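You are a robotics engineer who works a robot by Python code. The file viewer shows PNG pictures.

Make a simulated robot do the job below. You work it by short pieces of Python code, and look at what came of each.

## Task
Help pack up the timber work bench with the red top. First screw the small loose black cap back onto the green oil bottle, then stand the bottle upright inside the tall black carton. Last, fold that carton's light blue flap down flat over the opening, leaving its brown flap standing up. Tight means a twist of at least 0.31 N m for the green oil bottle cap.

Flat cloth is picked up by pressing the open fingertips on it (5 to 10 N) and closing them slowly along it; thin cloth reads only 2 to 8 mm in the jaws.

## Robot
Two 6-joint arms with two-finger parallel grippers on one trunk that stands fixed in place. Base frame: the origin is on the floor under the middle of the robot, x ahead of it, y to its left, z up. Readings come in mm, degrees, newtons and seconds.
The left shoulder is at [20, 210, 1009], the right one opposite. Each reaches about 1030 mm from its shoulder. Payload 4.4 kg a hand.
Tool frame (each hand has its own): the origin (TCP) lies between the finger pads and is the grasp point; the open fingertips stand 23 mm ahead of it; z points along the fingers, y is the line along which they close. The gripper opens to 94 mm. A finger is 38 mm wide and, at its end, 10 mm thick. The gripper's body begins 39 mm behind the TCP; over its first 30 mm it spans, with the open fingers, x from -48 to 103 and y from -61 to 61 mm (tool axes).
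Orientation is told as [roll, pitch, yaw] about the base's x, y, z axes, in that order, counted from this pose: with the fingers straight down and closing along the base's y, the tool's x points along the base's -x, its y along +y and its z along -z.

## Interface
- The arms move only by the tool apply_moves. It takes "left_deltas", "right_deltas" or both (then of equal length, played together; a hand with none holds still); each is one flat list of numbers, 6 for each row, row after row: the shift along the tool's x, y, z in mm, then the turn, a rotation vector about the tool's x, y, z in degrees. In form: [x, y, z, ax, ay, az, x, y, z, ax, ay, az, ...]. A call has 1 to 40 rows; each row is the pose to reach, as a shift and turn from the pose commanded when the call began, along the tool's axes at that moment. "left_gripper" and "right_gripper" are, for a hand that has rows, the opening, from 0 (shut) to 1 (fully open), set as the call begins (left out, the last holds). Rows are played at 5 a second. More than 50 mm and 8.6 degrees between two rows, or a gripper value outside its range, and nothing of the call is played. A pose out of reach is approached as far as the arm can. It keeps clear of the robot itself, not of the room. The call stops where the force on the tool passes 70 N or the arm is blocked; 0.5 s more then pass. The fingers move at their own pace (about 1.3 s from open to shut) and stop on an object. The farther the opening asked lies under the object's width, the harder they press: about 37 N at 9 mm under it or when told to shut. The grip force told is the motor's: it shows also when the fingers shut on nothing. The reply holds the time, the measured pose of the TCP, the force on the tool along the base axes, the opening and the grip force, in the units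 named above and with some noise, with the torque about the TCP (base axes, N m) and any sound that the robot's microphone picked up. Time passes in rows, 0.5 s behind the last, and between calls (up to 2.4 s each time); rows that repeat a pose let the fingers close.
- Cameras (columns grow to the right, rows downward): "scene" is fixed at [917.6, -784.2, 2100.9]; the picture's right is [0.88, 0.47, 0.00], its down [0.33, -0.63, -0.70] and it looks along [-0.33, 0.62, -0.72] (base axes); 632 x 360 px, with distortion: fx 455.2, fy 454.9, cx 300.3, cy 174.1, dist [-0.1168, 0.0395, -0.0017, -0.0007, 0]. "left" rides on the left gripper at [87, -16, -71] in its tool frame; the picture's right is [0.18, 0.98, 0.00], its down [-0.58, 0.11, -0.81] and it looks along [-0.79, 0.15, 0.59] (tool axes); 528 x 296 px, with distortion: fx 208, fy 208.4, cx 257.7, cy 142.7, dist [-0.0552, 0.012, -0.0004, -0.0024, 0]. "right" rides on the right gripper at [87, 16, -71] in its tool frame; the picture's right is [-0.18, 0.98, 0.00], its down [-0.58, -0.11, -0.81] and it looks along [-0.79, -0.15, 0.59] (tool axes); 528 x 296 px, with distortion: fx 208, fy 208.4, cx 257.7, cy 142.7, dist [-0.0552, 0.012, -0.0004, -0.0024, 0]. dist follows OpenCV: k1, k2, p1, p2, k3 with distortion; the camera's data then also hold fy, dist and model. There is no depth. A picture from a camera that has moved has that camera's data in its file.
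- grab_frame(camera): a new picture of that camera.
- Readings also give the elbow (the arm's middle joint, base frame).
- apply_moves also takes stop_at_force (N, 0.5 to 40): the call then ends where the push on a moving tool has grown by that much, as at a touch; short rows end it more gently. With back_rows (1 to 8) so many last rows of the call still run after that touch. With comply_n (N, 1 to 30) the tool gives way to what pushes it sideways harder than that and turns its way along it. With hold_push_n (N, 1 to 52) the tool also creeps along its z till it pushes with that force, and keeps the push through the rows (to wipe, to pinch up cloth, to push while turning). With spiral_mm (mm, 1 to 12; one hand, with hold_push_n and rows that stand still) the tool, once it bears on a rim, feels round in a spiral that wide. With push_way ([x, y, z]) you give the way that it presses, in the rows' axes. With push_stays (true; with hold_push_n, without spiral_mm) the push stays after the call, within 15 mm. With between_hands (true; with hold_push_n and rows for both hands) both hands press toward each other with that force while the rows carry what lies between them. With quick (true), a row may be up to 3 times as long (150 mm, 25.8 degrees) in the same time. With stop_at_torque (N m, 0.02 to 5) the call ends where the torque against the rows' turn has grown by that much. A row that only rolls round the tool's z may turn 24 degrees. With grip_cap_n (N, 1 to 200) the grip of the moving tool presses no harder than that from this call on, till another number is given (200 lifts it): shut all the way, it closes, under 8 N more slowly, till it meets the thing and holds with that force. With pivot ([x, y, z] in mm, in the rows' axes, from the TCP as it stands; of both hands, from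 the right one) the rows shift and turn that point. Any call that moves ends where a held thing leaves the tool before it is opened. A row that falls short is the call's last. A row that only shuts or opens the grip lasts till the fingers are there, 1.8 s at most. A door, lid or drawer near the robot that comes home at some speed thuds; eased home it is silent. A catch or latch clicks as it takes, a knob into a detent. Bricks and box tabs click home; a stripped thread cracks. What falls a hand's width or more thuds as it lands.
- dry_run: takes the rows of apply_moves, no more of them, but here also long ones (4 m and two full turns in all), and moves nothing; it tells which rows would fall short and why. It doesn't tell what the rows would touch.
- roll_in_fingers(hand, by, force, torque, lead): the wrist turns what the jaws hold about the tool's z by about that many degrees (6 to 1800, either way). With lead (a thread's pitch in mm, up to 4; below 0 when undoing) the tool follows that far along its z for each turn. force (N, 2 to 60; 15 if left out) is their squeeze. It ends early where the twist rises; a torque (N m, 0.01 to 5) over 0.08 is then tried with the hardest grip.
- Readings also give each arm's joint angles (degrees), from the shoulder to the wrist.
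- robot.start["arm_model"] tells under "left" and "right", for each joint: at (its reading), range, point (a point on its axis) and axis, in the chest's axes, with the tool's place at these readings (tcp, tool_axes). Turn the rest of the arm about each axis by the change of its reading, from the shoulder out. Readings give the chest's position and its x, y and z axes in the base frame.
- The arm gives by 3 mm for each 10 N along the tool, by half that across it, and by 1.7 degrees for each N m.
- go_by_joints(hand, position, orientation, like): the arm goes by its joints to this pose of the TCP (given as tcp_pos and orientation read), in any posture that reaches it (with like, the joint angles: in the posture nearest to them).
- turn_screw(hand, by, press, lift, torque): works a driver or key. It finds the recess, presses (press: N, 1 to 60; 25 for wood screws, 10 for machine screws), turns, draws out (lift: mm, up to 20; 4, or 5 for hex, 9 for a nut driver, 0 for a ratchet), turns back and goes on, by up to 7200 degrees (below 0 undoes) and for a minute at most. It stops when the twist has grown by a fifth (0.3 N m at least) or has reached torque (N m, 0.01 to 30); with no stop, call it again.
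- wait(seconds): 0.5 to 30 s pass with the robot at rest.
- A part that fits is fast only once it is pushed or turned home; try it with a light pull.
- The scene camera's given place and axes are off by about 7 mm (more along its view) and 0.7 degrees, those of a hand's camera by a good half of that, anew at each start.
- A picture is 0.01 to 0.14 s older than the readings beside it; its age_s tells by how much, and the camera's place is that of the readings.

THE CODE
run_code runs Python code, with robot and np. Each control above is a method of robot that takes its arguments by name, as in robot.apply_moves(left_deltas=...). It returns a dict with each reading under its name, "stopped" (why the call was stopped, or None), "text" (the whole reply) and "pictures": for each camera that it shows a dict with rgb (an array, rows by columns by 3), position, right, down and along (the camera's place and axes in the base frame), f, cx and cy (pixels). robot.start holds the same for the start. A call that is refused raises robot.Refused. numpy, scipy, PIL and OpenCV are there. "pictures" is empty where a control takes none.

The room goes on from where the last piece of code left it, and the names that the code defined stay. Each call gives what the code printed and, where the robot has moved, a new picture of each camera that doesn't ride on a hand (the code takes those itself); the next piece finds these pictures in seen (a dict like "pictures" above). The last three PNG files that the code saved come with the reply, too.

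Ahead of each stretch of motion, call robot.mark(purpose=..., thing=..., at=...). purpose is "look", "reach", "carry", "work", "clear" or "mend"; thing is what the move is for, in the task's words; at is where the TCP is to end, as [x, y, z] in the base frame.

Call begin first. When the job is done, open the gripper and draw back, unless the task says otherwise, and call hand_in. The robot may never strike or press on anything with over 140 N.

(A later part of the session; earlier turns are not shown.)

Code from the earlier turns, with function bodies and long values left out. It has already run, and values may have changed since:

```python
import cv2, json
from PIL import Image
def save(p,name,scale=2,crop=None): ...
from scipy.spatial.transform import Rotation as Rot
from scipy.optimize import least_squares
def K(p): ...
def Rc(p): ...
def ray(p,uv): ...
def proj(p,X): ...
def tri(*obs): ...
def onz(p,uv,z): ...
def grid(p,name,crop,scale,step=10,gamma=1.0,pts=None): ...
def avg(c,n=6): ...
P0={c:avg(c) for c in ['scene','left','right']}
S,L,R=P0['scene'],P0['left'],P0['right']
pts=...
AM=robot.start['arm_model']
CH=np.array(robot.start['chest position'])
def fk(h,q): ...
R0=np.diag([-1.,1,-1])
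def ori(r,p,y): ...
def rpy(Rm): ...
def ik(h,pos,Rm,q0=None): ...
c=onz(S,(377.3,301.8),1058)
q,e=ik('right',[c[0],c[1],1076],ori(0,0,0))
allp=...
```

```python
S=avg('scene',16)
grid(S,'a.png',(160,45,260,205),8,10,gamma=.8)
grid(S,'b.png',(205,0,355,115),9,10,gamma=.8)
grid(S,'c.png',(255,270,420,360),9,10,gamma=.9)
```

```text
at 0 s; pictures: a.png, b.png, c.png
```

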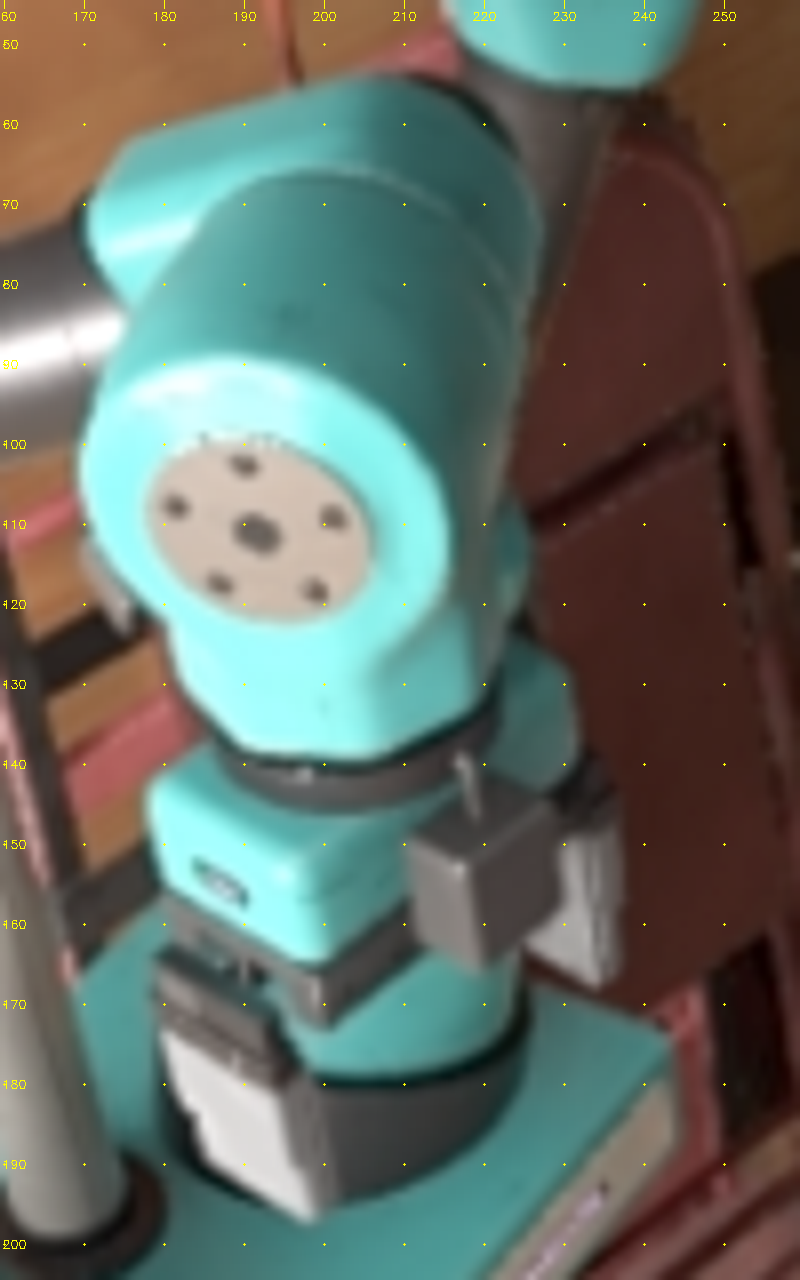

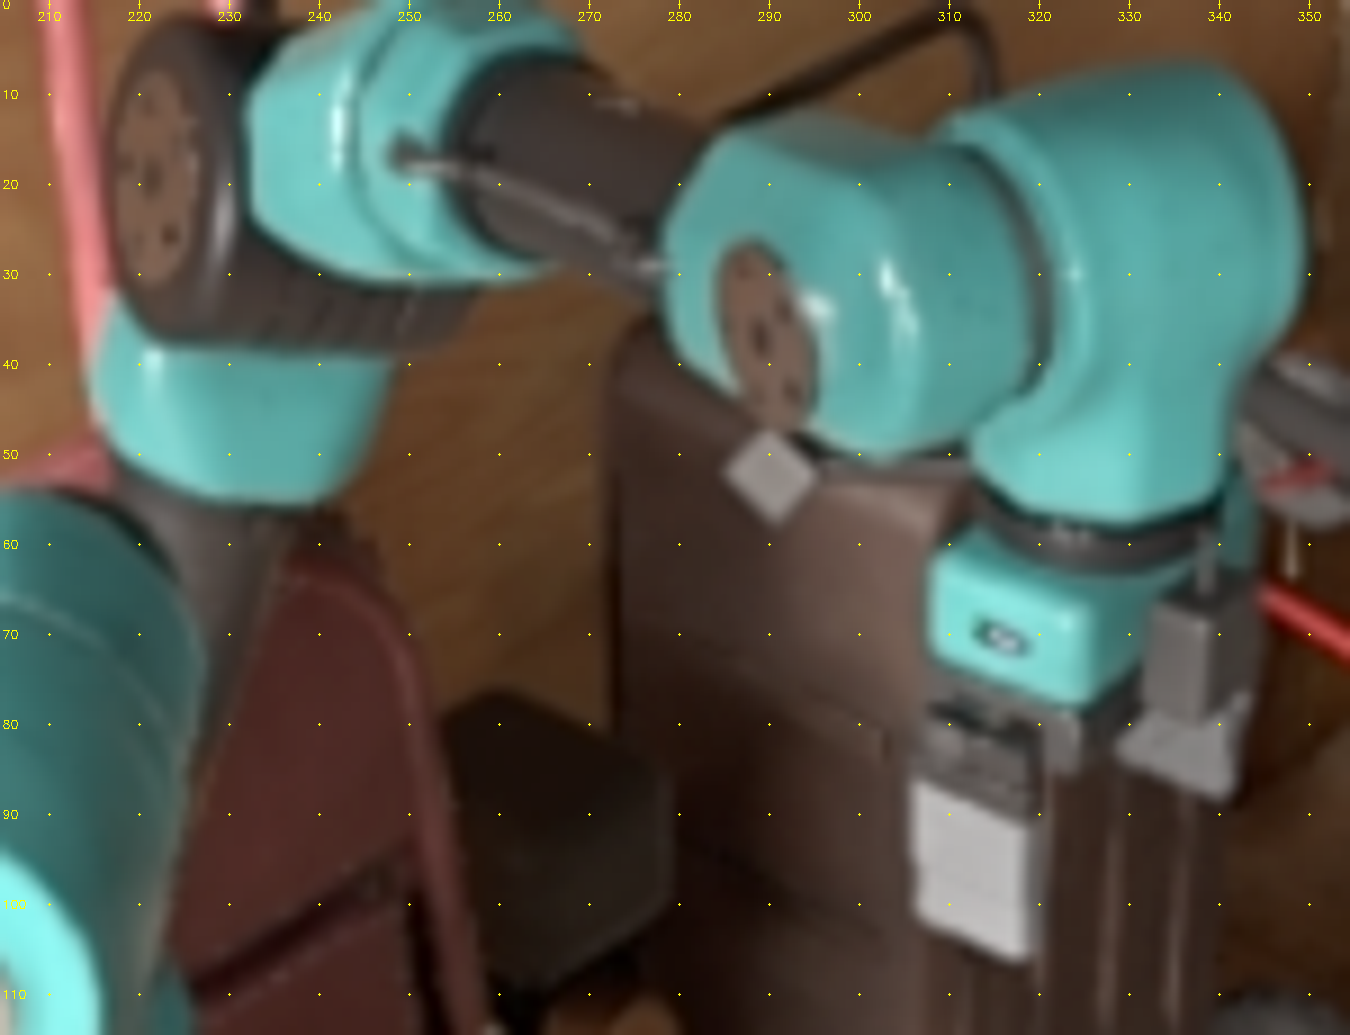

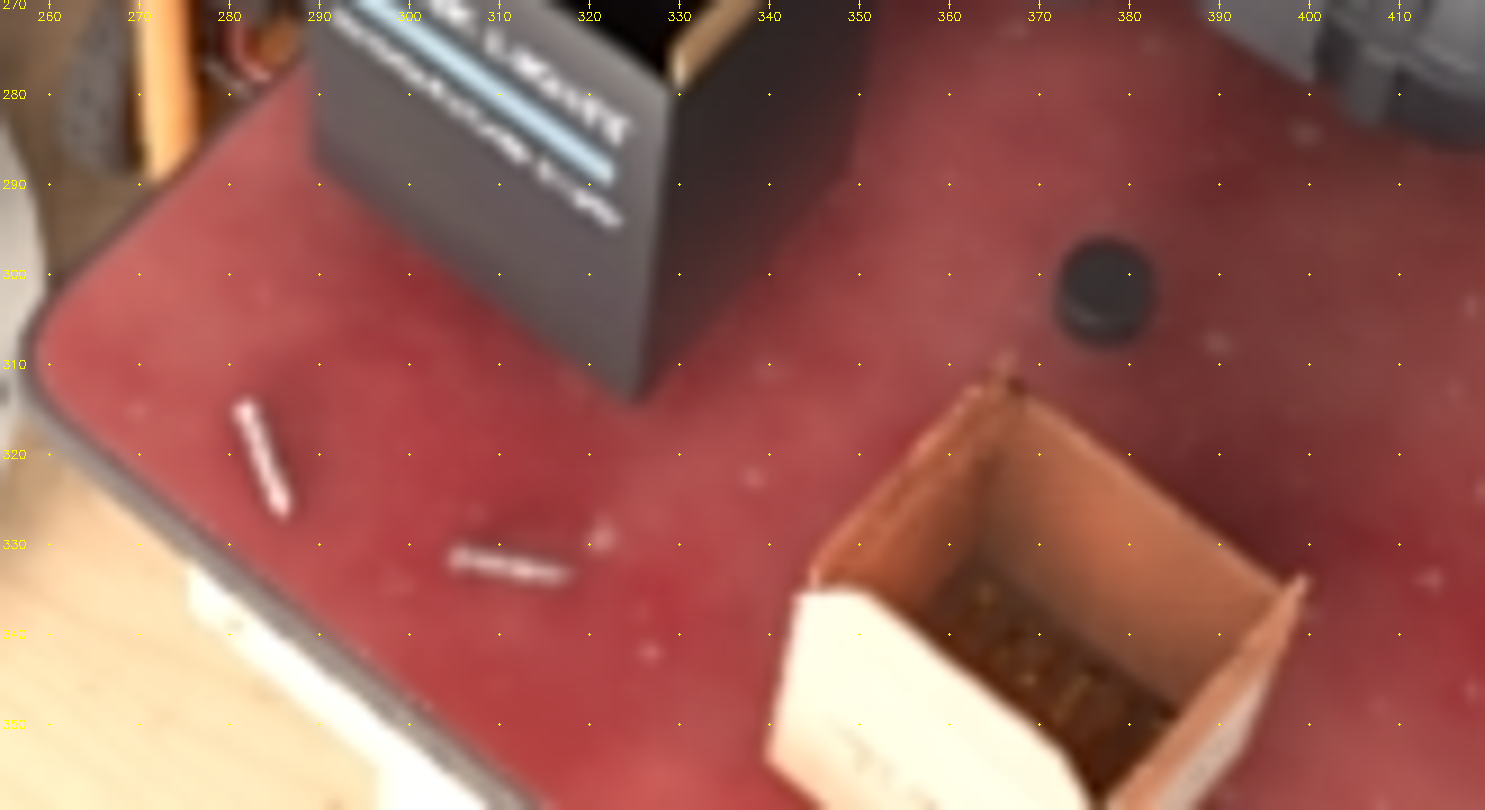

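```python
def corr(p,e):
    q=dict(p); Rm=Rc(p); u,_,vt=np.linalg.svd(Rm); Rm=u@vt
    q['position']=np.array(p['position'])+Rm@e[:3]
    Rn=Rm@Rot.from_rotvec(np.radians(e[3:])).as_matrix()
    q['right'],q['down'],q['along']=Rn.T; return q
st=robot.start
TP={h:(np.array(st[h+'_tcp_pos']),ori(*st[h+'_orientation'])) for h in['left','right']}
def tp(h,v): return TP[h][0]+TP[h][1]@np.array(v,float)
rob=[(tp('left',[18,-56,23]),(306.3,101)),(tp('left',[-18,-56,23]),(318.7,106.3)),(tp('left',[18,47,23]),(328.7,82.7)),(tp('left',[-18,47,23]),(341,88.3)),
(tp('right',[18,-56,23]),(184.8,189.3)),(tp('right',[-18,-56,23]),(198.5,197)),(tp('right',[-18,47,23]),(234,168))]
FK0={h:fk(h,AM[h]['at']) for h in TP}
axes=[('right',5,(191.5,111.2)),('left',5,(289.4,37)),('left',3,(221.6,19.3)),('right',3,(67,146)),('right',1,(125,226))]
def cart(c,a,b,z):
    # c: cx,cy,yaw,w,d,z0,h,blue,brown
    t=np.radians(c[2]);u=np.array([np.cos(t),np.sin(t),0]);v=np.array([-np.sin(t),np.cos(t),0])
    zz={'b':c[5],'t':c[5]+c[6],'blue':c[5]+c[6]+c[7],'brown':c[5]+c[6]+c[8]}[z]
    return np.array([c[0],c[1],zz])+u*a*c[3]/2+v*b*c[4]/2
IM={'S':('scene',S),'L':('left',L),'R':('right',R)}
cobs=[('S',(-1,-1,'b'),(289.3,287.5)),('R',(-1,-1,'b'),(294.3,35.6)),('L',(-1,-1,'b'),(46.5,24.8)),
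('R',(-1,1,'b'),(340,31.6)),('L',(-1,1,'b'),(101.5,37.3)),('S',(1,-1,'b'),(325.3,314.8)),('S',(1,1,'b'),(348.8,288)),('L',(1,1,'b'),(116.5,81.5)),
('S',(-1,-1,'t'),(288.7,250.3)),('R',(-1,-1,'t'),(305.3,83.2)),('S',(-1,1,'t'),(315.3,226.5)),('L',(-1,1,'t'),(56.3,91)),
('S',(1,-1,'t'),(329.3,279.3)),('R',(1,-1,'t'),(301.8,127.4)),('L',(1,-1,'t'),(30.5,127.8)),('S',(1,1,'t'),(353.3,251.5)),('L',(1,1,'t'),(84,135)),
('S',(-.97,1,'blue'),(316.3,219)),('L',(-.97,1,'blue'),(44,102.5)),('S',(.95,1,'blue'),(353.3,243)),('L',(.95,1,'blue'),(76.5,143.3)),
('S',(1,-.97,'brown'),(329.5,275)),('R',(1,-.97,'brown'),(302.7,134.6)),('L',(1,-.97,'brown'),(24.5,135.7))]
free={'mouth':([('S',(339.3,166.2)),('R',(502.2,71.6))],None),
'nozzle':([('S',(399,170)),('R',(470,173))],None),
's1h':([('S',(281.8,315)),('R',(262.7,57)),('L',(15.2,38))],3),
's1t':([('S',(286,326.5)),('R',(258,65))],2),
's2h':([('S',(305.5,331.7)),('R',(267.5,80.5))],3),
'spot1':([('S',(321.5,329.5)),('R',(279.5,86.4))],0),
'spot2':([('S',(326.7,342)),('R',(273.5,95.6))],0),
'chain':([('S',(358.5,211.3)),('R',(423.5,75.5))],None),
'boxbl':([('S',(339.7,353.8)),('R',(273,106.7))],0),
'boxtr':([('S',(399.5,333.5)),('R',(301,153.5))],None),
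'boxtl':([('S',(343.5,335.5)),('R',(275,130.5))],None),
}
def BA(verbose=True):
    names=list(free)
    X0=[tri(*[(IM[i][1],uv) for i,uv in free[n][0]])[0] for n in names]
    x0=np.r_[np.zeros(18),[677,-215,-12,118,96,1050,163,26,20],np.ravel(X0)]
    def f(x):
        E={'scene':x[:6],'left':x[6:12],'right':x[12:18]};c=x[18:27];X=x[27:].reshape(-1,3)
        C={k:corr(p,E[n]) for k,(n,p) in IM.items()}
        r=[x[:3]/np.array([4,4,7]),x[3:6]/.45,x[6:9]/2.5,x[9:12]/.28,x[12:15]/2.5,x[15:18]/.28]
        for P,uv in rob: r.append((proj(C['S'],P)[0]-uv)/.8)
        for h,j,uv in axes:
            o,d=ray(C['S'],uv);n=np.cross(d,FK0[h][3][j]);n/=np.linalg.norm(n);r.append([n@(FK0[h][2][j]-o)/3])
        for i,a,uv in cobs: r.append((proj(C[i],cart(c,*a))[0]-uv)/.7)
        for n,P in zip(names,X):
            for i,uv in free[n][0]: r.append((proj(C[i],P)[0]-uv)/.6)
            if free[n][1] is not None: r.append([(P[2]-c[5]-free[n][1])/1.])
        return np.concatenate(r)
    s=least_squares(f,x0,loss='soft_l1');x=s.x
    sd=np.sqrt(np.diag(np.linalg.inv(s.jac.T@s.jac)))
    E={'scene':x[:6],'left':x[6:12],'right':x[12:18]}
    X=dict(zip(names,x[27:].reshape(-1,3)))
    if verbose:
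        print('rms',np.sqrt(np.mean(s.fun**2)),'max',np.abs(s.fun).max())
        for k in E: print(k,np.round(E[k],2).tolist())
        print('carton',x[18:27],sd[18:27])
        for n,d in zip(names,sd[27:].reshape(-1,3)): print(n,X[n],d)
    return E,x[18:27],X
E,CT,X=BA()
Sc,Lc,Rcc=corr(S,E['scene']),corr(L,E['left']),corr(R,E['right'])
print('cap',onz(Sc,(377.3,302),CT[5]+7))
for a in[(-1,-1),(-1,1),(1,1),(1,-1)]: print(a,cart(CT,*a,'t'))
for h,j,uv in axes:
    o,d=ray(Sc,uv);p=FK0[h][2][j];a=FK0[h][3][j]
    t=np.linalg.lstsq(np.c_[a,-d],o-p,rcond=None)[0];print(h,j,t)
```

```text
rms 0.8158719775946278 max 3.610583580381262
scene [-1.31, 0.03, 19.7, 0.41, 0.51, -0.01]
left [0.64, 3.05, 0.03, -0.47, 0.07, -0.05]
right [2.68, -1.03, 9.03, -0.02, 0.23, -0.28]
carton [ 678.7 -209.7  -12.7  116.2   96.4 1058.4  162.3   26.6   18.6] [1.7 1.9 0.4 1.1 1.  3.4 1.5 1.8 1.5]
mouth [ 622.5    5.8 1282.8] [1.9 3.  3. ]
nozzle [ 774.2   -6.4 1352.5] [2.2 3.1 2.9]
s1h [ 634.1 -324.1 1062.4] [2.1 2.3 3.6]
s1t [ 654.6 -342.9 1059.9] [2.4 2.3 3.5]
s2h [ 703.5 -334.  1061.2] [2.3 2.3 3.5]
spot1 [ 734.4 -309.9 1058.2] [2.4 2.3 3.5]
spot2 [ 759.4 -333.4 1058.4] [2.5 2.3 3.5]
chain [ 698.5  -24.1 1179.5] [2.1 2.9 3.7]
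boxbl [ 799.  -346.  1058.6] [2.6 2.4 3.5]
boxtr [ 906.4 -293.7 1170. ] [2.8 2.7 3.8]
boxtl [ 798.7 -343.7 1151.8] [2.5 2.4 3.6]
cap [ 827.9 -183.2 1065.4]
(-1, -1) [ 611.4 -243.9 1220.7]
(-1, 1) [ 632.6 -149.8 1220.7]
(1, 1) [ 746.  -175.4 1220.7]
(1, -1) [ 724.8 -269.5 1220.7]
right 5 [-37.9 792.7]
left 5 [-108.6 1088.3]
left 3 [ -52.2 1413.6]
right 3 [ -48.4 1090.8]
right 1 [ -58.6 1486.7]
at 0 s; pictures: none, as the robot has not moved
```

```python
for h,p in [('left',L),('right',R)]:
    q=[tp(h,[sx,sy,sz]) for sx in(-19,19) for sy in(-57,-47,47,57) for sz in (23,)]+[tp(h,[sx,sy,sz]) for sx in(-19,19) for sy in(-47,47) for sz in (10,0,-10,-23)]
    grid(p,h+'.png',(70,40,440,230),4,20,gamma=.6,pts=proj(p,q))
```

```text
at 0 s; pictures: left.png, right.png
```

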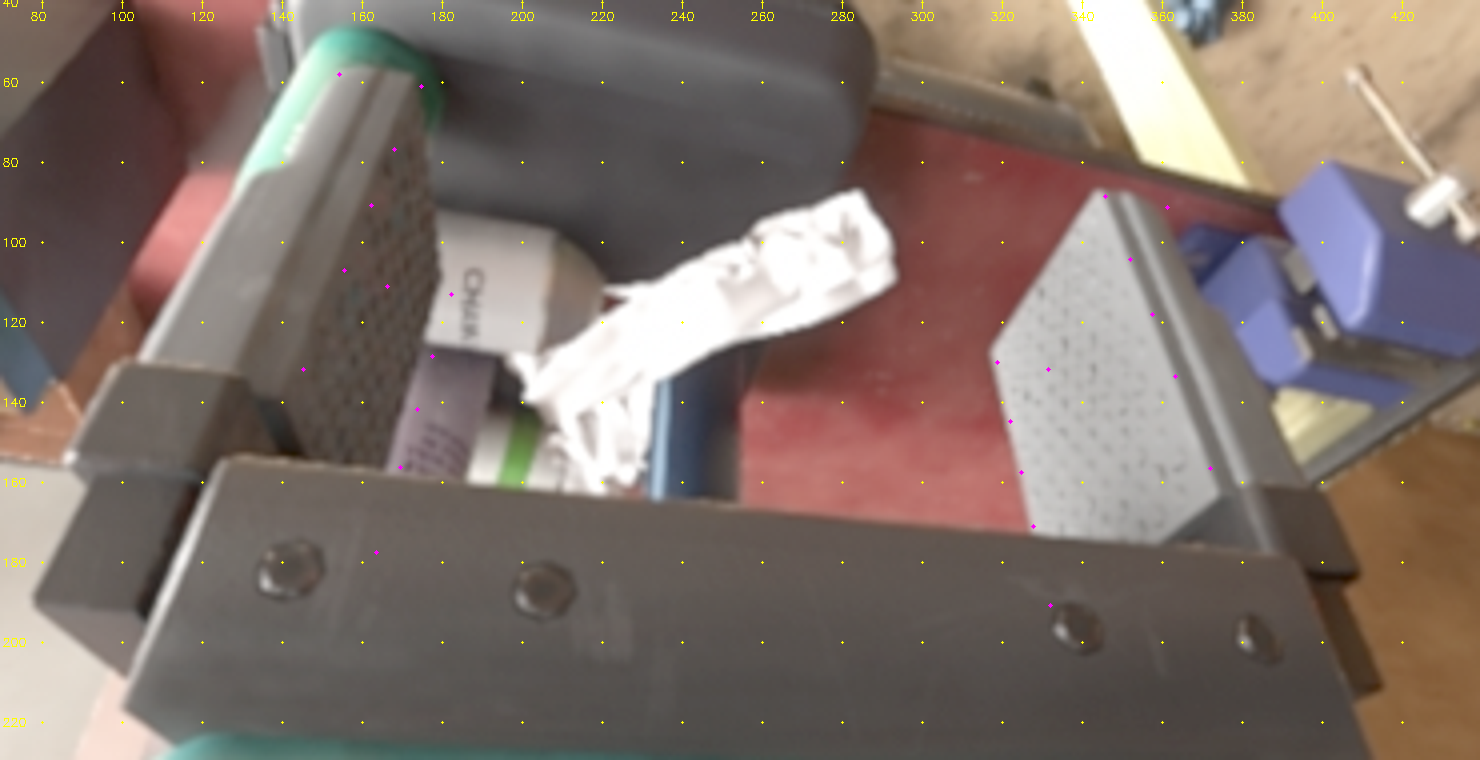

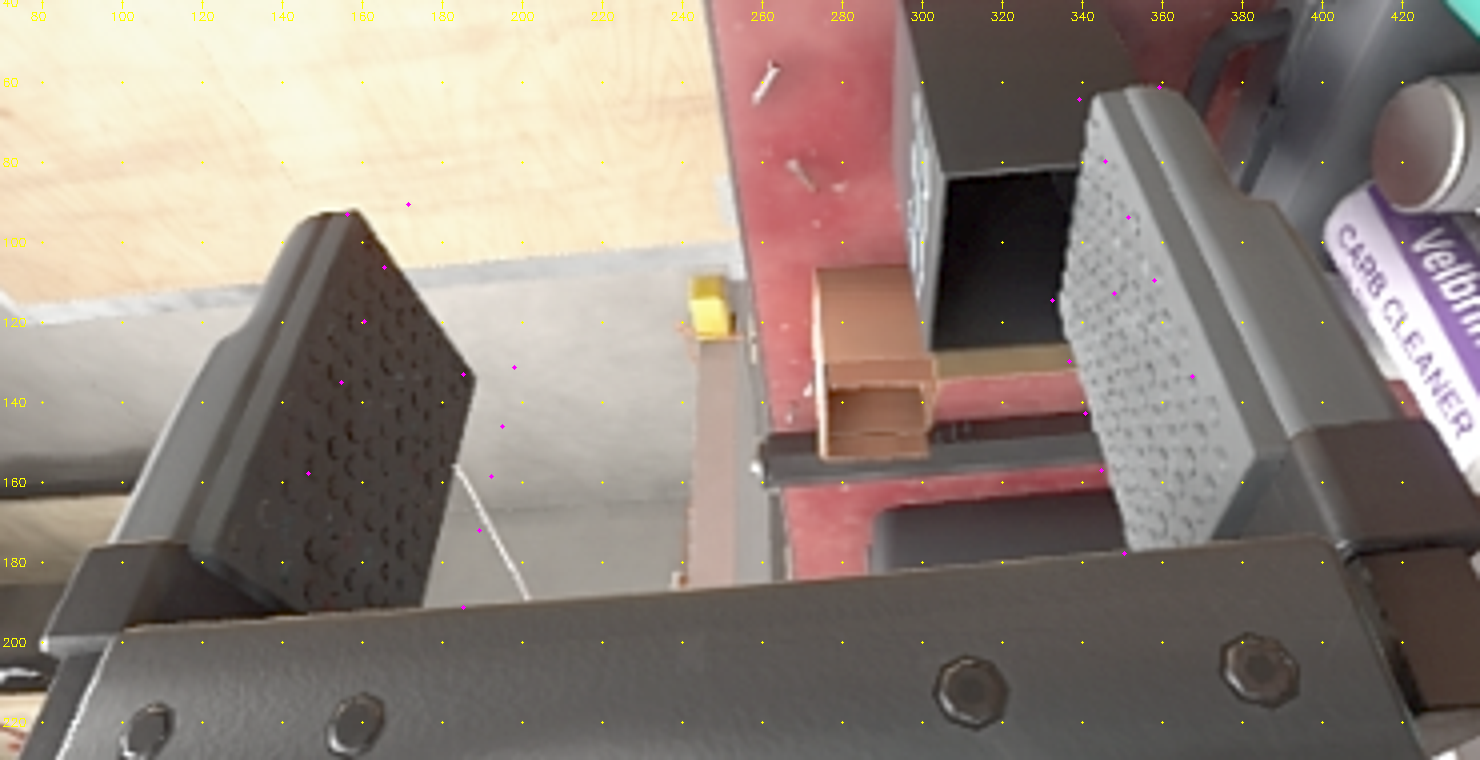

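```python
fing={'L':[((1,-1),(173,57.5)),((-1,-1),(180,109.5)),((1,1),(344,86.5)),((-1,1),(317,127.5))],
'R':[((1,-1),(158.5,91.5)),((-1,-1),(188.5,134)),((1,1),(343,62.5)),((-1,1),(334.5,115.5))]}
bolts={'L':[(142,182),(205.5,187.3),(339,196.7),(384,199.7)],'R':[(106.5,223),(158.3,220.7),(312.3,212.5),(384.3,207.3)]}
# nominal camera in tool frame
def nomcam(h):
    s=-1 if h=='left' else 1
    pos=np.array([87,16*s,-71.]); a=np.arctan2(16*s,87); a=np.radians(10.6)*s
    rad=np.array([np.cos(a),np.sin(a),0]); t=np.radians(36.05)
    al=-rad*np.cos(t)+np.array([0,0,np.sin(t)]); ri=np.array([-np.sin(a),np.cos(a),0]); return pos,np.c_[ri,np.cross(al,ri),al]
for h,p in[('left',L),('right',R)]:
    print(TP[h][1].T@(p['position']-TP[h][0]), np.round(Rot.from_matrix((TP[h][1]@nomcam(h)[1]).T@Rc(p)).as_rotvec(degrees=True),2).tolist())
extra=[]
def BA(verbose=True):
    names=list(free)
    X0=[tri(*[(IM[i][1],uv) for i,uv in free[n][0]])[0] for n in names]
    x0=np.r_[np.zeros(18),[677,-215,-12,118,96,1050,163,26,20],[19,23,22,-46,45,25],np.ravel(X0)]
    def f(x):
        E={'scene':x[:6],'left':x[6:12],'right':x[12:18]};c=x[18:27];g=x[27:33];X=x[33:].reshape(-1,3)
        C={k:corr(p,E[n]) for k,(n,p) in IM.items()}
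        r=[x[:3]/np.array([5,5,14]),x[3:6]/.45,x[6:9]/np.array([3,3,7]),x[9:12]/.28,x[12:15]/np.array([3,3,7]),x[15:18]/.28,(g[:2]-[19,23])/.5]
        for P,uv in rob: r.append((proj(C['S'],P)[0]-uv)/.8)
        for i,h in[('L','left'),('R','right')]:
            for (a,b),uv in fing[i]: r.append((proj(C[i],tp(h,[a*g[0],b*47.05,g[1]]))[0]-uv)/.8)
            for y,uv in zip([-g[4],-g[5],g[5],g[4]],bolts[i]): r.append((proj(C[i],tp(h,[g[2],y,g[3]]))[0]-uv)/1.)
        for h,j,uv in axes:
            o,d=ray(C['S'],uv);n=np.cross(d,FK0[h][3][j]);n/=np.linalg.norm(n);r.append([n@(FK0[h][2][j]-o)/3])
        for i,a,uv in cobs: r.append((proj(C[i],cart(c,*a))[0]-uv)/.7)
        for n,P in zip(names,X):
            for i,uv in free[n][0]: r.append((proj(C[i],P)[0]-uv)/.6)
            if free[n][1] is not None: r.append([(P[2]-c[5]-free[n][1])/1.])
        return np.concatenate(r)
    s=least_squares(f,x0,loss='soft_l1');x=s.x
    sd=np.sqrt(np.diag(np.linalg.inv(s.jac.T@s.jac)))
    E={'scene':x[:6],'left':x[6:12],'right':x[12:18]}
    X=dict(zip(names,x[33:].reshape(-1,3)))
    if verbose:
        print('rms',np.sqrt(np.mean(s.fun**2)),'max',np.abs(s.fun).max(),x[27:33])
        for k in E: print(k,np.round(E[k],2).tolist())
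        print('carton',x[18:27],sd[18:27])
        for n,d in zip(names,sd[33:].reshape(-1,3)): print(n,X[n],d)
    return E,x[18:27],X
E,CT,X=BA()
Sc,Lc,Rcc=corr(S,E['scene']),corr(L,E['left']),corr(R,E['right'])
print('cap',onz(Sc,(377.3,302),CT[5]+7))
for a in[(-1,-1),(-1,1),(1,1),(1,-1)]: print(a,cart(CT,*a,'t'))
def armcyl(h,q):
    p,Rm,pp,ax=fk(h,q); W=pp[5]; f=(W-pp[4]);f/=np.linalg.norm(f); s=ax[5]*(1 if h=='right' else -1)
    return [(W-f*350,W-f*270,42),(W-f*270,W-f*40+s*62,25),(W-s*38,W+s*108,41),(W-f*55+s*58,W+s*72,33),(W,W+Rm[:,2]*85,36)]
def cylpts(a,b,r,n=24,m=2):
    d=(b-a)/np.linalg.norm(b-a);u=np.cross(d,[.1,.23,.9]);u/=np.linalg.norm(u);v=np.cross(d,u)
    t=np.linspace(0,2*np.pi,n,endpoint=False)
    return np.concatenate([a+(b-a)*k+r*(np.outer(np.cos(t),u)+np.outer(np.sin(t),v)) for k in np.linspace(0,1,m)])
pp=np.concatenate([cylpts(*c,40,2 if i!=1 else 4) for h in TP for i,c in enumerate(armcyl(h,AM[h]['at']))])
grid(Sc,'s.png',(30,0,370,200),4.4,20,gamma=.7,pts=proj(Sc,pp))
```

```text
[ 84.9 -17.  -71.3] [0.15, 0.04, 0.05]
[ 87.1  16.7 -72.3] [0.24, -0.06, 0.01]
rms 0.7115487005685719 max 3.0936707731217035 [ 18.6  22.9  26.3 -47.5  38.4  21.1]
scene [-1.69, -0.11, 20.52, 0.41, 0.55, -0.12]
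left [-0.02, 1.0, 0.09, -0.39, 0.39, -0.14]
right [1.33, -2.46, 10.71, 0.08, 0.57, -0.11]
carton [ 678.7 -207.8  -12.5  116.2   96.6 1056.   162.4   26.9   18.4] [1.4 1.1 0.4 1.  0.9 2.4 1.4 1.9 1.5]
mouth [ 622.2    7.  1281.9] [1.6 2.  2. ]
nozzle [ 774.1   -5.3 1351.9] [2.  2.  1.9]
s1h [ 634.6 -322.  1060. ] [1.9 1.6 2.6]
s1t [ 654.9 -340.8 1057.5] [2.1 1.8 2.6]
s2h [ 703.7 -331.8 1058.8] [2.1 1.7 2.5]
spot1 [ 734.7 -307.6 1055.9] [2.2 1.8 2.5]
spot2 [ 759.8 -331.1 1056. ] [2.3 1.8 2.5]
chain [ 698.4  -22.3 1178.4] [2.  2.1 2.7]
boxbl [ 799.4 -343.7 1056.2] [2.4 1.9 2.5]
boxtr [ 906.8 -291.3 1167.7] [2.7 2.2 3. ]
boxtl [ 799.  -341.6 1149.4] [2.3 1.9 2.8]
cap [ 828.2 -180.7 1063. ]
(-1, -1) [ 611.6 -242.4 1218.5]
(-1, 1) [ 632.4 -148.  1218.5]
(1, 1) [ 745.9 -173.1 1218.5]
(1, -1) [ 725.  -267.5 1218.5]
at 0 s; pictures: s.png
```

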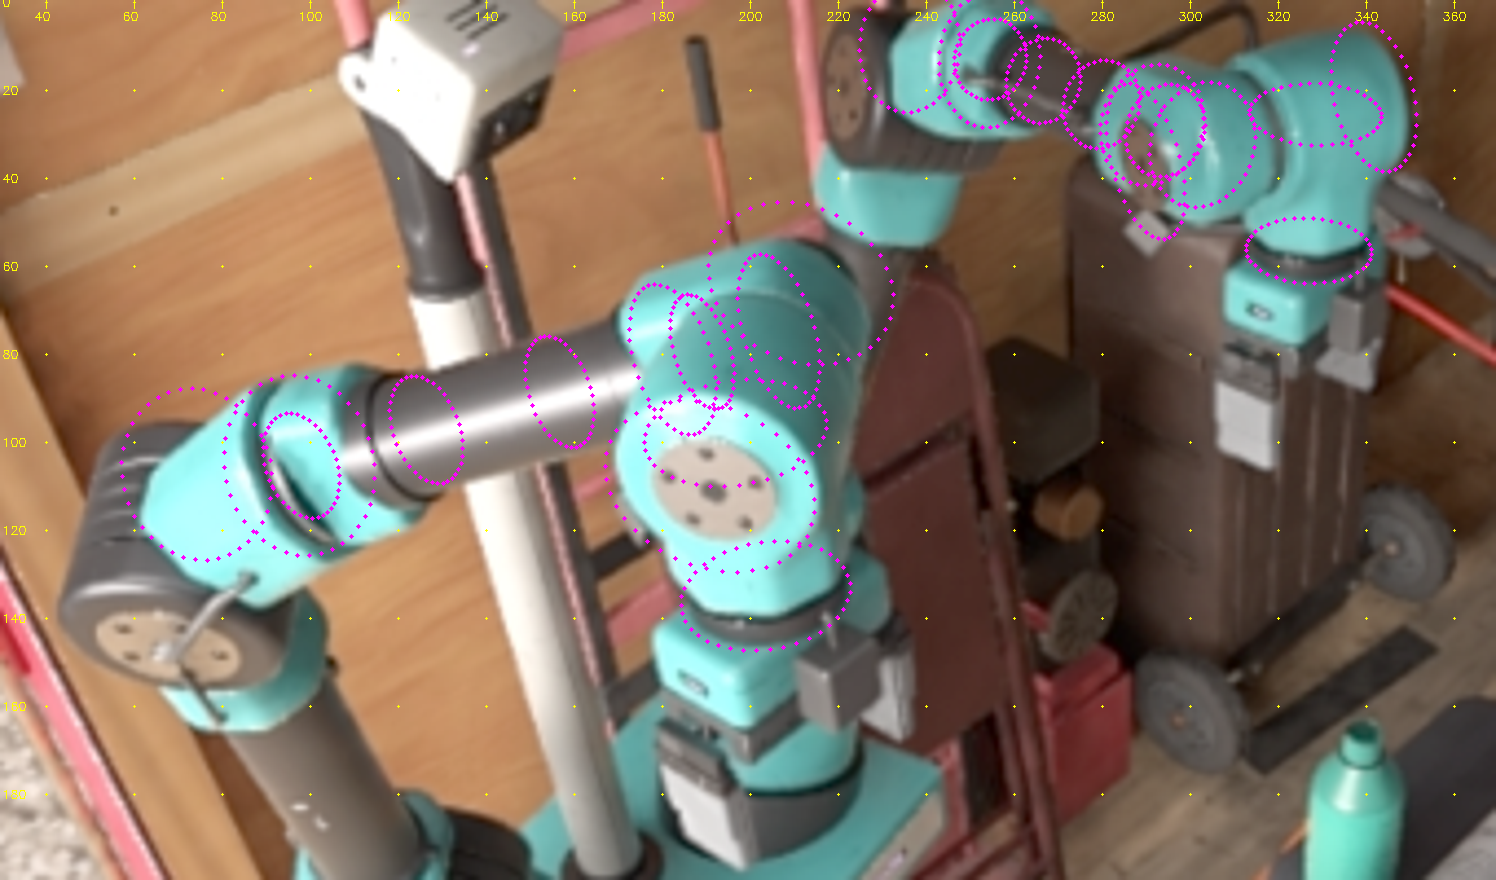

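```python
ZB=1056;ZC=1151
for k,uv,z in [('box far',(366.5,311),1150),('box r',(398,335.5),1150),('redcap face',(386.3,247.5),1184),('redcan end',(425,217),1184),('handle1',(358,260),1104),('handle2',(372,267.5),1104),('handle base',(382,260),1104),
('case seam l',(314,214),1104),('case seam m',(370,250),1104),('case seam r',(415,277),1104),('case bot r',(418,286),1056),('case top fr',(420,256),ZC),('case top fl',(322,204),ZC),('case top bl',(365,160),ZC),('bottle base',(336.2,199.5),ZC),('carb base',(386.5,224),ZC)]:
    print(k,onz(Sc,uv,z))
def seg(a,b,n=20): return np.linspace(np.array(a,float),np.array(b,float),n)
B=np.array([622,7.])
def ring(c,z,r,n=36): t=np.linspace(0,2*np.pi,n,endpoint=False);return np.c_[c[0]+r*np.cos(t),c[1]+r*np.sin(t),np.full(n,z)]
pp=np.concatenate([ring(B,1282,11),ring(B,1264,11),ring(B,1240,27),ring(B,1151,27),ring([774,-5],1151,33),ring([774,-5],1310,33)])
grid(Sc,'s.png',(280,150,470,330),6,10,gamma=.6,pts=proj(Sc,pp))
grid(Rcc,'r.png',(380,0,528,180),6,10,gamma=.6,pts=proj(Rcc,pp))
grid(Lc,'l.png',(100,0,320,130),6,10,gamma=.6,pts=proj(Lc,pp))
```

```text
box far [ 821.6 -263.5 1150. ]
box r [ 905.6 -287.2 1150. ]
redcap face [ 803.9 -102.2 1184. ]
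redcan end [ 860.4   34.8 1184. ]
handle1 [ 743.1 -113.8 1104. ]
handle2 [ 783.7 -118.5 1104. ]
handle base [ 798.4  -85.2 1104. ]
case seam l [ 574.4  -28.7 1104. ]
case seam m [ 759.1  -70.2 1104. ]
case seam r [ 891.2  -95.2 1104. ]
case bot r [ 905.9  -84.8 1056. ]
case top fr [ 884.4  -63.4 1151. ]
case top fl [ 594.   -22.6 1151. ]
case top bl [ 632.7  194.6 1151. ]
bottle base [ 621.4   10.4 1151. ]
carb base [ 774.3   -6.2 1151. ]
at 0 s; pictures: s.png, r.png, l.png
```

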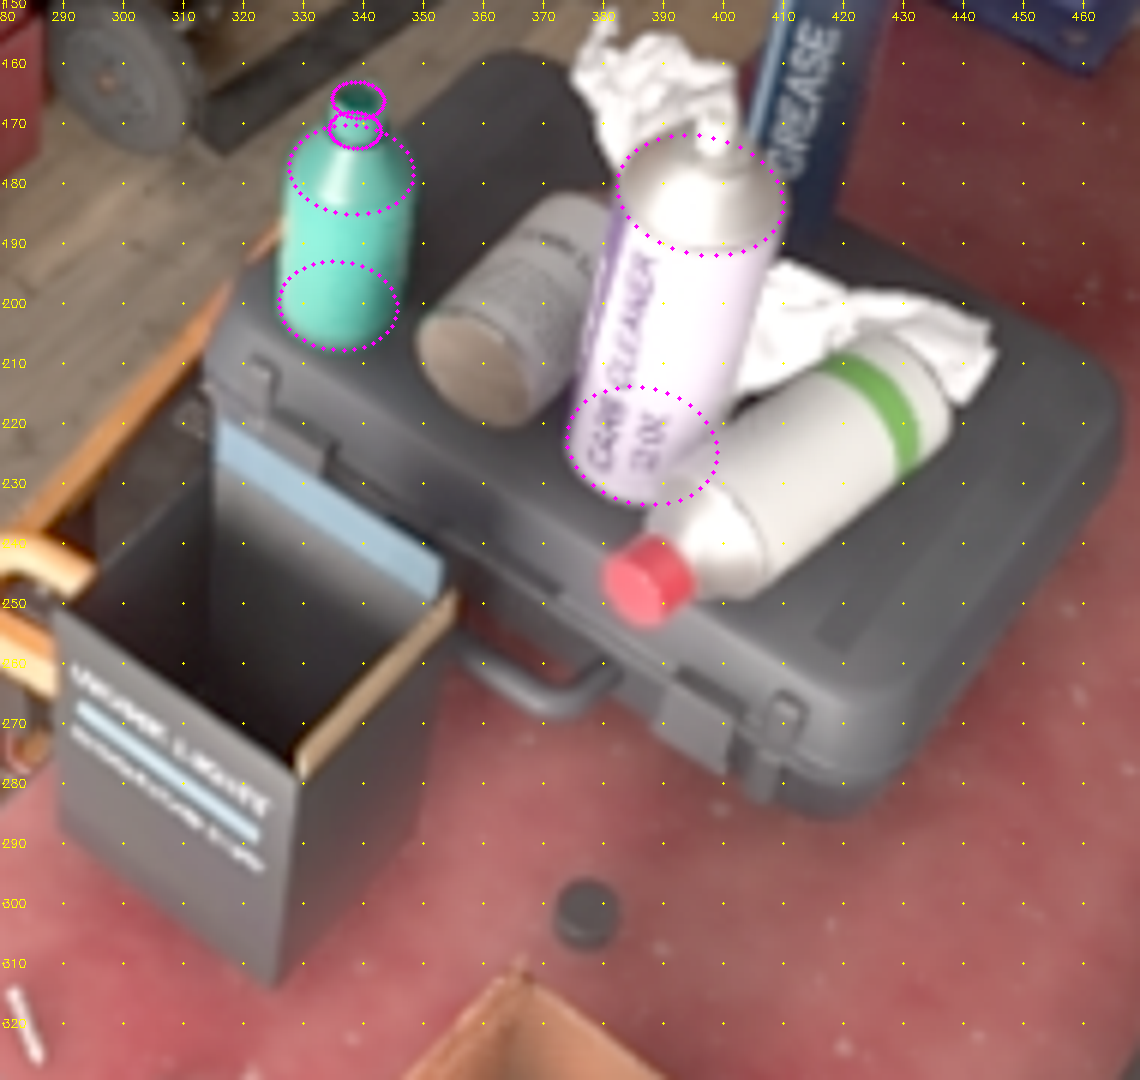

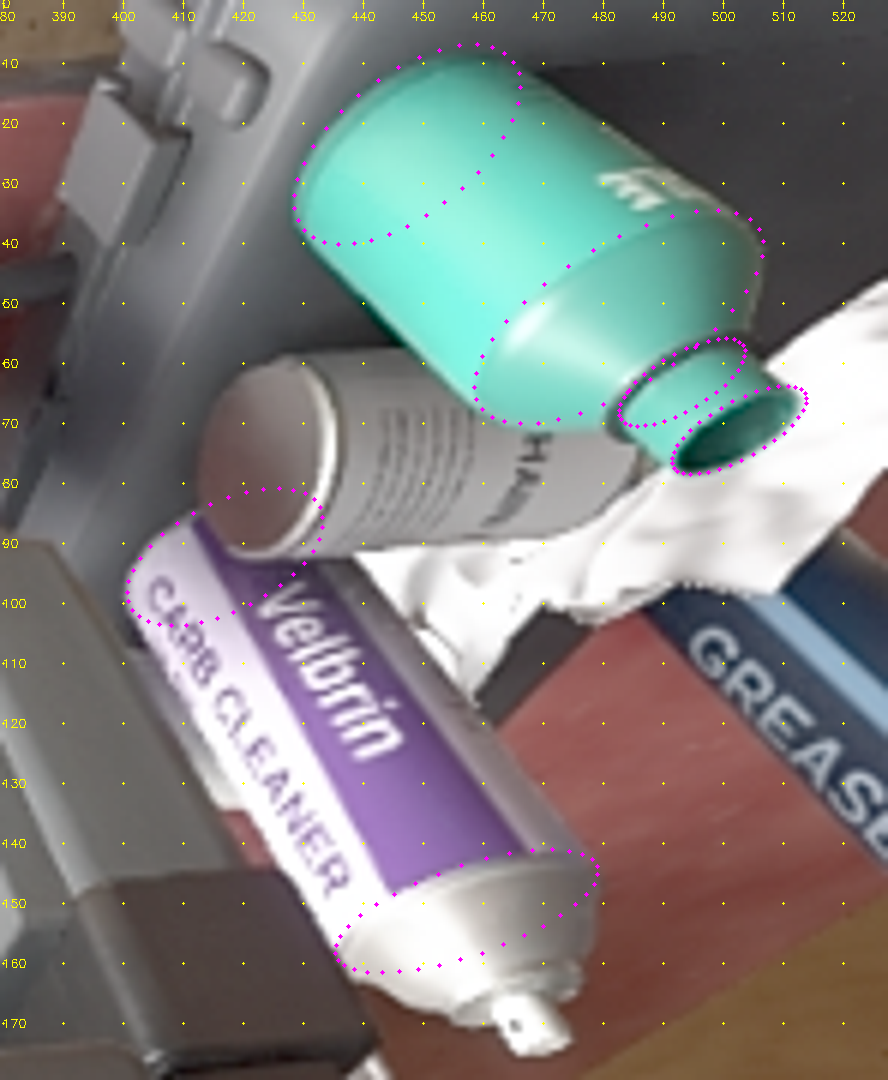

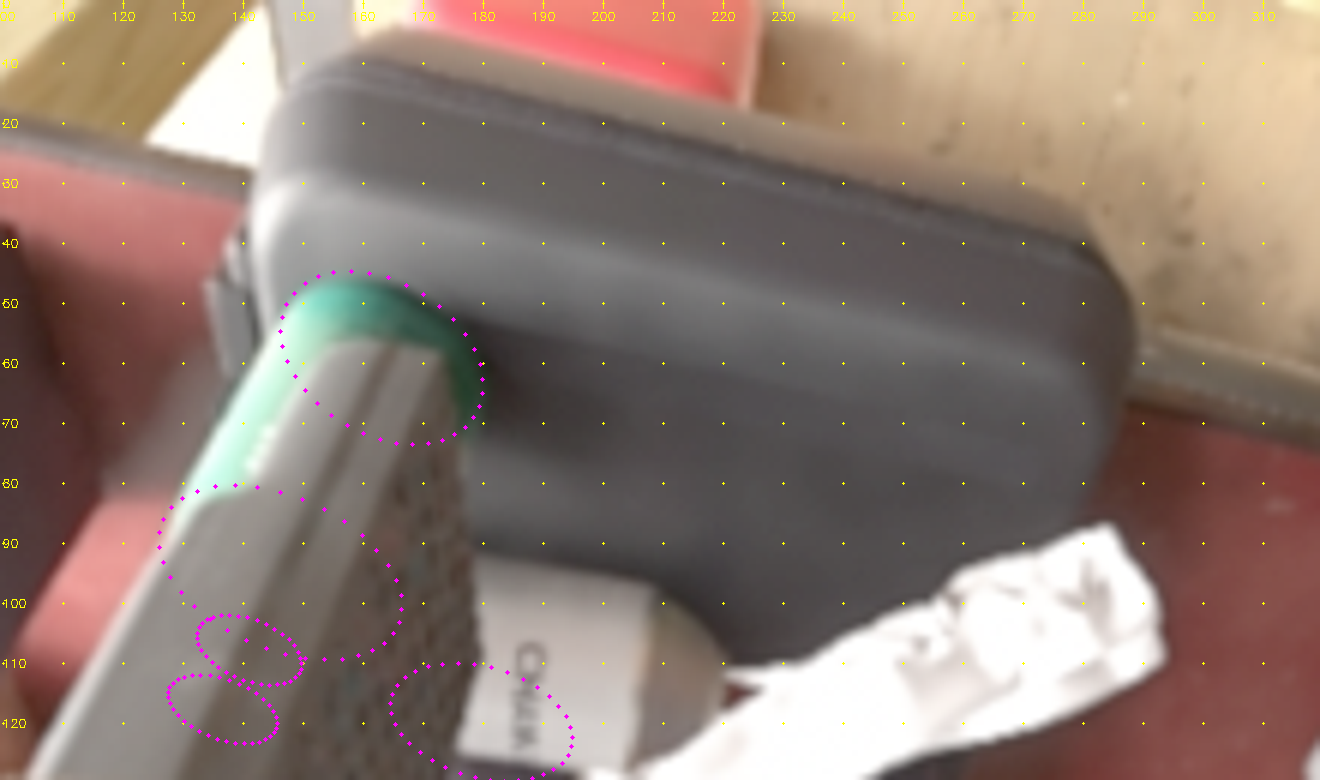

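```python
def face(a,b,z0,z1,s=6):
    a=np.array(a[:2],float);b=np.array(b[:2],float)
    xy=np.linspace(a,b,int(np.linalg.norm(b-a)/s)+2);return np.array([[*p,z] for p in xy for z in np.linspace(z0,z1,int((z1-z0)/s/1.5)+2)])
def mkobs():
    O={}
    cs=[cart(CT,*a,'t') for a in[(-1,-1),(-1,1),(1,1),(1,-1)]];zt=cs[0][2]
    O['carton']=np.concatenate([face(cs[i],cs[(i+1)%4],ZB,zt) for i in range(4)])
    O['blue']=face(cs[1],cs[2],zt,zt+27,4);O['brown']=face(cs[2],cs[3],zt,zt+19,4)
    bs=[(799,-343),(817,-262),(906,-282),(888,-363)]
    O['box']=np.concatenate([face(bs[i],bs[(i+1)%4],1110,[1162,1150,1168,1165][i]) for i in range(4)])
    O['carb']=np.concatenate([ring([774,-5],z,33,30) for z in range(1155,1315,10)]+[ring([774,-5],1330,22,16),ring([774,-5],1352,7,8)])
    a=np.array([804,-102,1184.]);b=np.array([862,40,1184.]);d=(b-a)/np.linalg.norm(b-a)
    O['redcan']=np.concatenate([cylpts(a,a+d*18,16,16,3),cylpts(a+d*45,b,33,24,10),[a]])
    O['case']=np.concatenate([face((580,-32),(905,-102),1090,1145,8),face((570,-20),(620,215),1090,1145,8),cylpts(np.array([680,-98,1104.]),np.array([785,-120,1104.]),8,8,12),
        np.array([[x+.22*y,y-.22*(x-590),1151] for x in range(590,880,14) for y in range(-15,200,14)])])
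    a=np.array([698,-22,1178.]);O['chain']=cylpts(a,a+[10,110,0],27,20,10)
    O['grease']=np.concatenate([ring([789,120],z,27,16) for z in range(1160,1395,15)])
    O['bottle']=np.concatenate([ring(B,z,27,20) for z in range(1160,1241,10)]+[ring(B,z,12,12) for z in(1265,1282)])
    return O
OB=mkobs()
def sdcyl(P,a,b,r):
    l=np.linalg.norm(b-a);d=(b-a)/l;t=(P-a)@d;rr=np.linalg.norm(P-a-np.outer(t,d),axis=1)-r;h=np.abs(t-l/2)-l/2
    return np.hypot(np.maximum(rr,0),np.maximum(h,0))+np.minimum(np.maximum(rr,h),0)
def sdbox(P,lo,hi):
    lo=np.array(lo,float);hi=np.array(hi,float);q=np.abs(P-(lo+hi)/2)-(hi-lo)/2
    return np.linalg.norm(np.maximum(q,0),axis=1)+np.minimum(q.max(1),0)
def armcyl(h,q):
    p,Rm,pp,ax=fk(h,q); W=pp[5]; f=(W-pp[4]);f/=np.linalg.norm(f); s=ax[5]*(1 if h=='right' else -1)
    return {'elbowh':(W-f*380,W-f*240,44),'tube':(W-f*245,W-f*50+s*66,27),'wrist':(W-s*38,W+s*108,40),'wrist2':(W-f*62+s*62,W+s*72,35),'flange':(W,W+Rm[:,2]*88,37),'upper':(pp[1],pp[3],45)}
def gboxes(h,w):
    s=16 if h=='right' else -16
    return {'body':([-29,-62,-92],[29,62,-39]),'bump':([-49,-16,-88],[-25,16,-42]),'cam':([72,s-15,-96],[106,s+17,-58]),'brk':([25,min(0,s)-8,-100],[95,max(0,s)+8,-84]),
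    'f1':([-19,w/2,-39],[19,w/2+13,23]),'f2':([-19,-w/2-13,-39],[19,-w/2,23])}
def clear(h,q,w=45,skip=(),full=False):
    p,Rm,_,_=fk(h,q);out=[]
    cy=armcyl(h,q);gb=gboxes(h,w)
    names=[k for k in OB if k not in skip];P=np.concatenate([OB[k] for k in names]);lab=np.concatenate([[i]*len(OB[k]) for i,k in enumerate(names)])
    Pt=(P-p)@Rm
    ds={n:sdcyl(P,*c) for n,c in cy.items()};ds.update({n:sdbox(Pt,*b) for n,b in gb.items()})
    for n,d in ds.items():
        i=d.argmin();out.append((round(float(d[i]),1),n,names[lab[i]]))
    out.sort();return out
CAP=np.array([828.2,-180.7,1063.])
def cappose(tx,ty,yaw,w=42,xo=0):
    Rm=Rot.from_rotvec(np.radians([-ty,tx,0])).as_matrix()@ori(0,0,yaw)
    low=min((Rm@[a,b,23])[2] for a in(-19,19) for b in(-w/2-9,w/2+9))
    z=ZB+1.5-low
    c=CAP-Rm[:,0]*xo
    p=c+Rm[:,2]*(z-c[2])/Rm[2,2]
    return p,Rm
import time;t=time.time();res=[]
qn=np.array([-11.6,64.5,0,26.2,-19.7,93.3,11.2])
for tx in(-10,-5,0,4):
  for ty in range(-30,31,5):
    best=None
    for yaw in range(-165,181,15):
        p,Rm=cappose(tx,ty,yaw);q0=qn.copy();q0[6]=(11-yaw+180)%360-180
        q,e=ik('right',p,Rm,q0)
        if e>1: continue
        c=clear('right',q,42)
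        key=c[0][0]+.05*c[1][0]+.02*c[2][0]+.01*c[3][0]
        if best is None or key>best[0]: best=(key,yaw,c[:3])
    print(tx,ty,best and best[1:])
print(time.time()-t)
```

```text
-10 -30 (135, [(-6.0, 'body', 'box'), (-5.5, 'flange', 'box'), (-3.1, 'brk', 'box')])
-10 -25 (135, [(-3.5, 'brk', 'box'), (-0.7, 'flange', 'box'), (-0.5, 'body', 'box')])
-10 -20 (75, [(0.1, 'wrist2', 'blue'), (6.2, 'flange', 'box'), (7.5, 'wrist', 'blue')])
-10 -15 (-60, [(-1.9, 'wrist2', 'blue'), (3.7, 'bump', 'box'), (4.5, 'wrist', 'blue')])
-10 -10 (180, [(-1.7, 'wrist2', 'blue'), (0.8, 'body', 'box'), (2.2, 'wrist', 'blue')])
-10 -5 (150, [(2.7, 'wrist', 'blue'), (3.2, 'tube', 'blue'), (3.4, 'wrist2', 'blue')])
-10 0 (-135, [(1.4, 'tube', 'blue'), (5.4, 'wrist', 'blue'), (8.2, 'body', 'case')])
-10 5 (-150, [(0.4, 'tube', 'blue'), (1.2, 'body', 'redcan'), (10.0, 'wrist', 'blue')])
-10 10 (-150, [(-3.4, 'wrist', 'carb'), (0.2, 'body', 'case'), (2.6, 'tube', 'blue')])
-10 15 (120, [(-16.1, 'wrist', 'carb'), (-0.5, 'wrist2', 'carb'), (2.0, 'flange', 'redcan')])
-10 20 (-60, [(-26.5, 'wrist', 'carb'), (-10.9, 'flange', 'redcan'), (-9.1, 'cam', 'case')])
-10 25 (0, [(-35.4, 'wrist', 'carb'), (-23.9, 'flange', 'redcan'), (-12.6, 'wrist2', 'carb')])
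-10 30 (30, [(-36.0, 'wrist', 'carb'), (-33.8, 'flange', 'redcan'), (-17.0, 'wrist2', 'carb')])
-5 -30 (105, [(-7.4, 'brk', 'box'), (-6.8, 'flange', 'box'), (-5.3, 'body', 'box')])
-5 -25 (120, [(-3.4, 'brk', 'box'), (-2.5, 'flange', 'box'), (-0.5, 'body', 'box')])
-5 -20 (-60, [(1.1, 'bump', 'box'), (3.0, 'wrist2', 'blue'), (5.4, 'flange', 'box')])
-5 -15 (-45, [(-2.4, 'wrist2', 'blue'), (5.3, 'tube', 'blue'), (7.1, 'body', 'box')])
-5 -10 (-45, [(-0.6, 'wrist2', 'blue'), (0.5, 'tube', 'blue'), (14.0, 'body', 'box')])
-5 -5 (165, [(-3.7, 'tube', 'blue'), (7.5, 'wrist2', 'blue'), (8.4, 'body', 'box')])
-5 0 (-30, [(-7.2, 'tube', 'blue'), (8.6, 'body', 'redcan'), (17.6, 'wrist', 'redcan')])
-5 5 (75, [(-8.4, 'tube', 'blue'), (5.1, 'wrist', 'redcan'), (7.7, 'body', 'carton')])
-5 10 (-15, [(-3.6, 'tube', 'blue'), (-1.7, 'wrist', 'redcan'), (2.5, 'body', 'redcan')])
-5 15 (105, [(-14.1, 'wrist', 'carb'), (-5.9, 'wrist2', 'carb'), (0.5, 'flange', 'redcan')])
-5 20 (105, [(-27.1, 'wrist', 'carb'), (-17.0, 'wrist2', 'carb'), (-12.4, 'flange', 'redcan')])
-5 25 (120, [(-36.0, 'wrist', 'carb'), (-26.1, 'wrist2', 'carb'), (-25.6, 'flange', 'redcan')])
-5 30 (15, [(-35.9, 'wrist', 'carb'), (-31.4, 'flange', 'redcan'), (-27.3, 'wrist2', 'carb')])
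0 -30 (-90, [(-17.8, 'tube', 'carton'), (-11.9, 'bump', 'box'), (-9.8, 'flange', 'box')])
0 -25 (-90, [(-13.5, 'tube', 'carton'), (-7.3, 'bump', 'box'), (-3.3, 'flange', 'box')])
0 -20 (-90, [(-9.7, 'tube', 'carton'), (-2.4, 'bump', 'box'), (7.0, 'flange', 'box')])
0 -15 (-90, [(-14.1, 'tube', 'blue'), (6.2, 'bump', 'box'), (7.8, 'cam', 'redcan')])
0 -10 (-105, [(-21.5, 'tube', 'blue'), (13.7, 'cam', 'case'), (14.0, 'wrist2', 'blue')])
0 -5 (60, [(-26.0, 'tube', 'blue'), (15.4, 'body', 'carton'), (16.0, 'wrist2', 'blue')])
0 0 (-30, [(-26.3, 'tube', 'blue'), (10.6, 'wrist', 'redcan'), (14.1, 'body', 'box')])
0 5 (150, [(-15.4, 'tube', 'blue'), (-2.5, 'wrist', 'redcan'), (14.1, 'body', 'redcan')])
0 10 (-30, [(-10.7, 'wrist', 'redcan'), (-2.8, 'tube', 'blue'), (2.9, 'wrist2', 'redcan')])
0 15 (-150, [(-16.6, 'wrist', 'redcan'), (-7.9, 'wrist2', 'carb'), (2.1, 'flange', 'redcan')])
0 20 (-120, [(-22.6, 'wrist', 'redcan'), (-22.2, 'wrist2', 'carb'), (-9.7, 'flange', 'redcan')])
0 25 (-60, [(-29.4, 'wrist', 'redcan'), (-29.4, 'wrist2', 'carb'), (-20.7, 'flange', 'redcan')])
0 30 (-120, [(-34.5, 'wrist', 'redcan'), (-27.0, 'flange', 'redcan'), (-19.8, 'wrist2', 'carb')])
4 -30 None
4 -25 None
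4 -20 None
4 -15 None
4 -10 None
4 -5 None
4 0 None
4 5 None
4 10 None
4 15 None
4 20 None
4 25 None
4 30 None
23.28611159324646
at 0 s; pictures: none, as the robot has not moved
```

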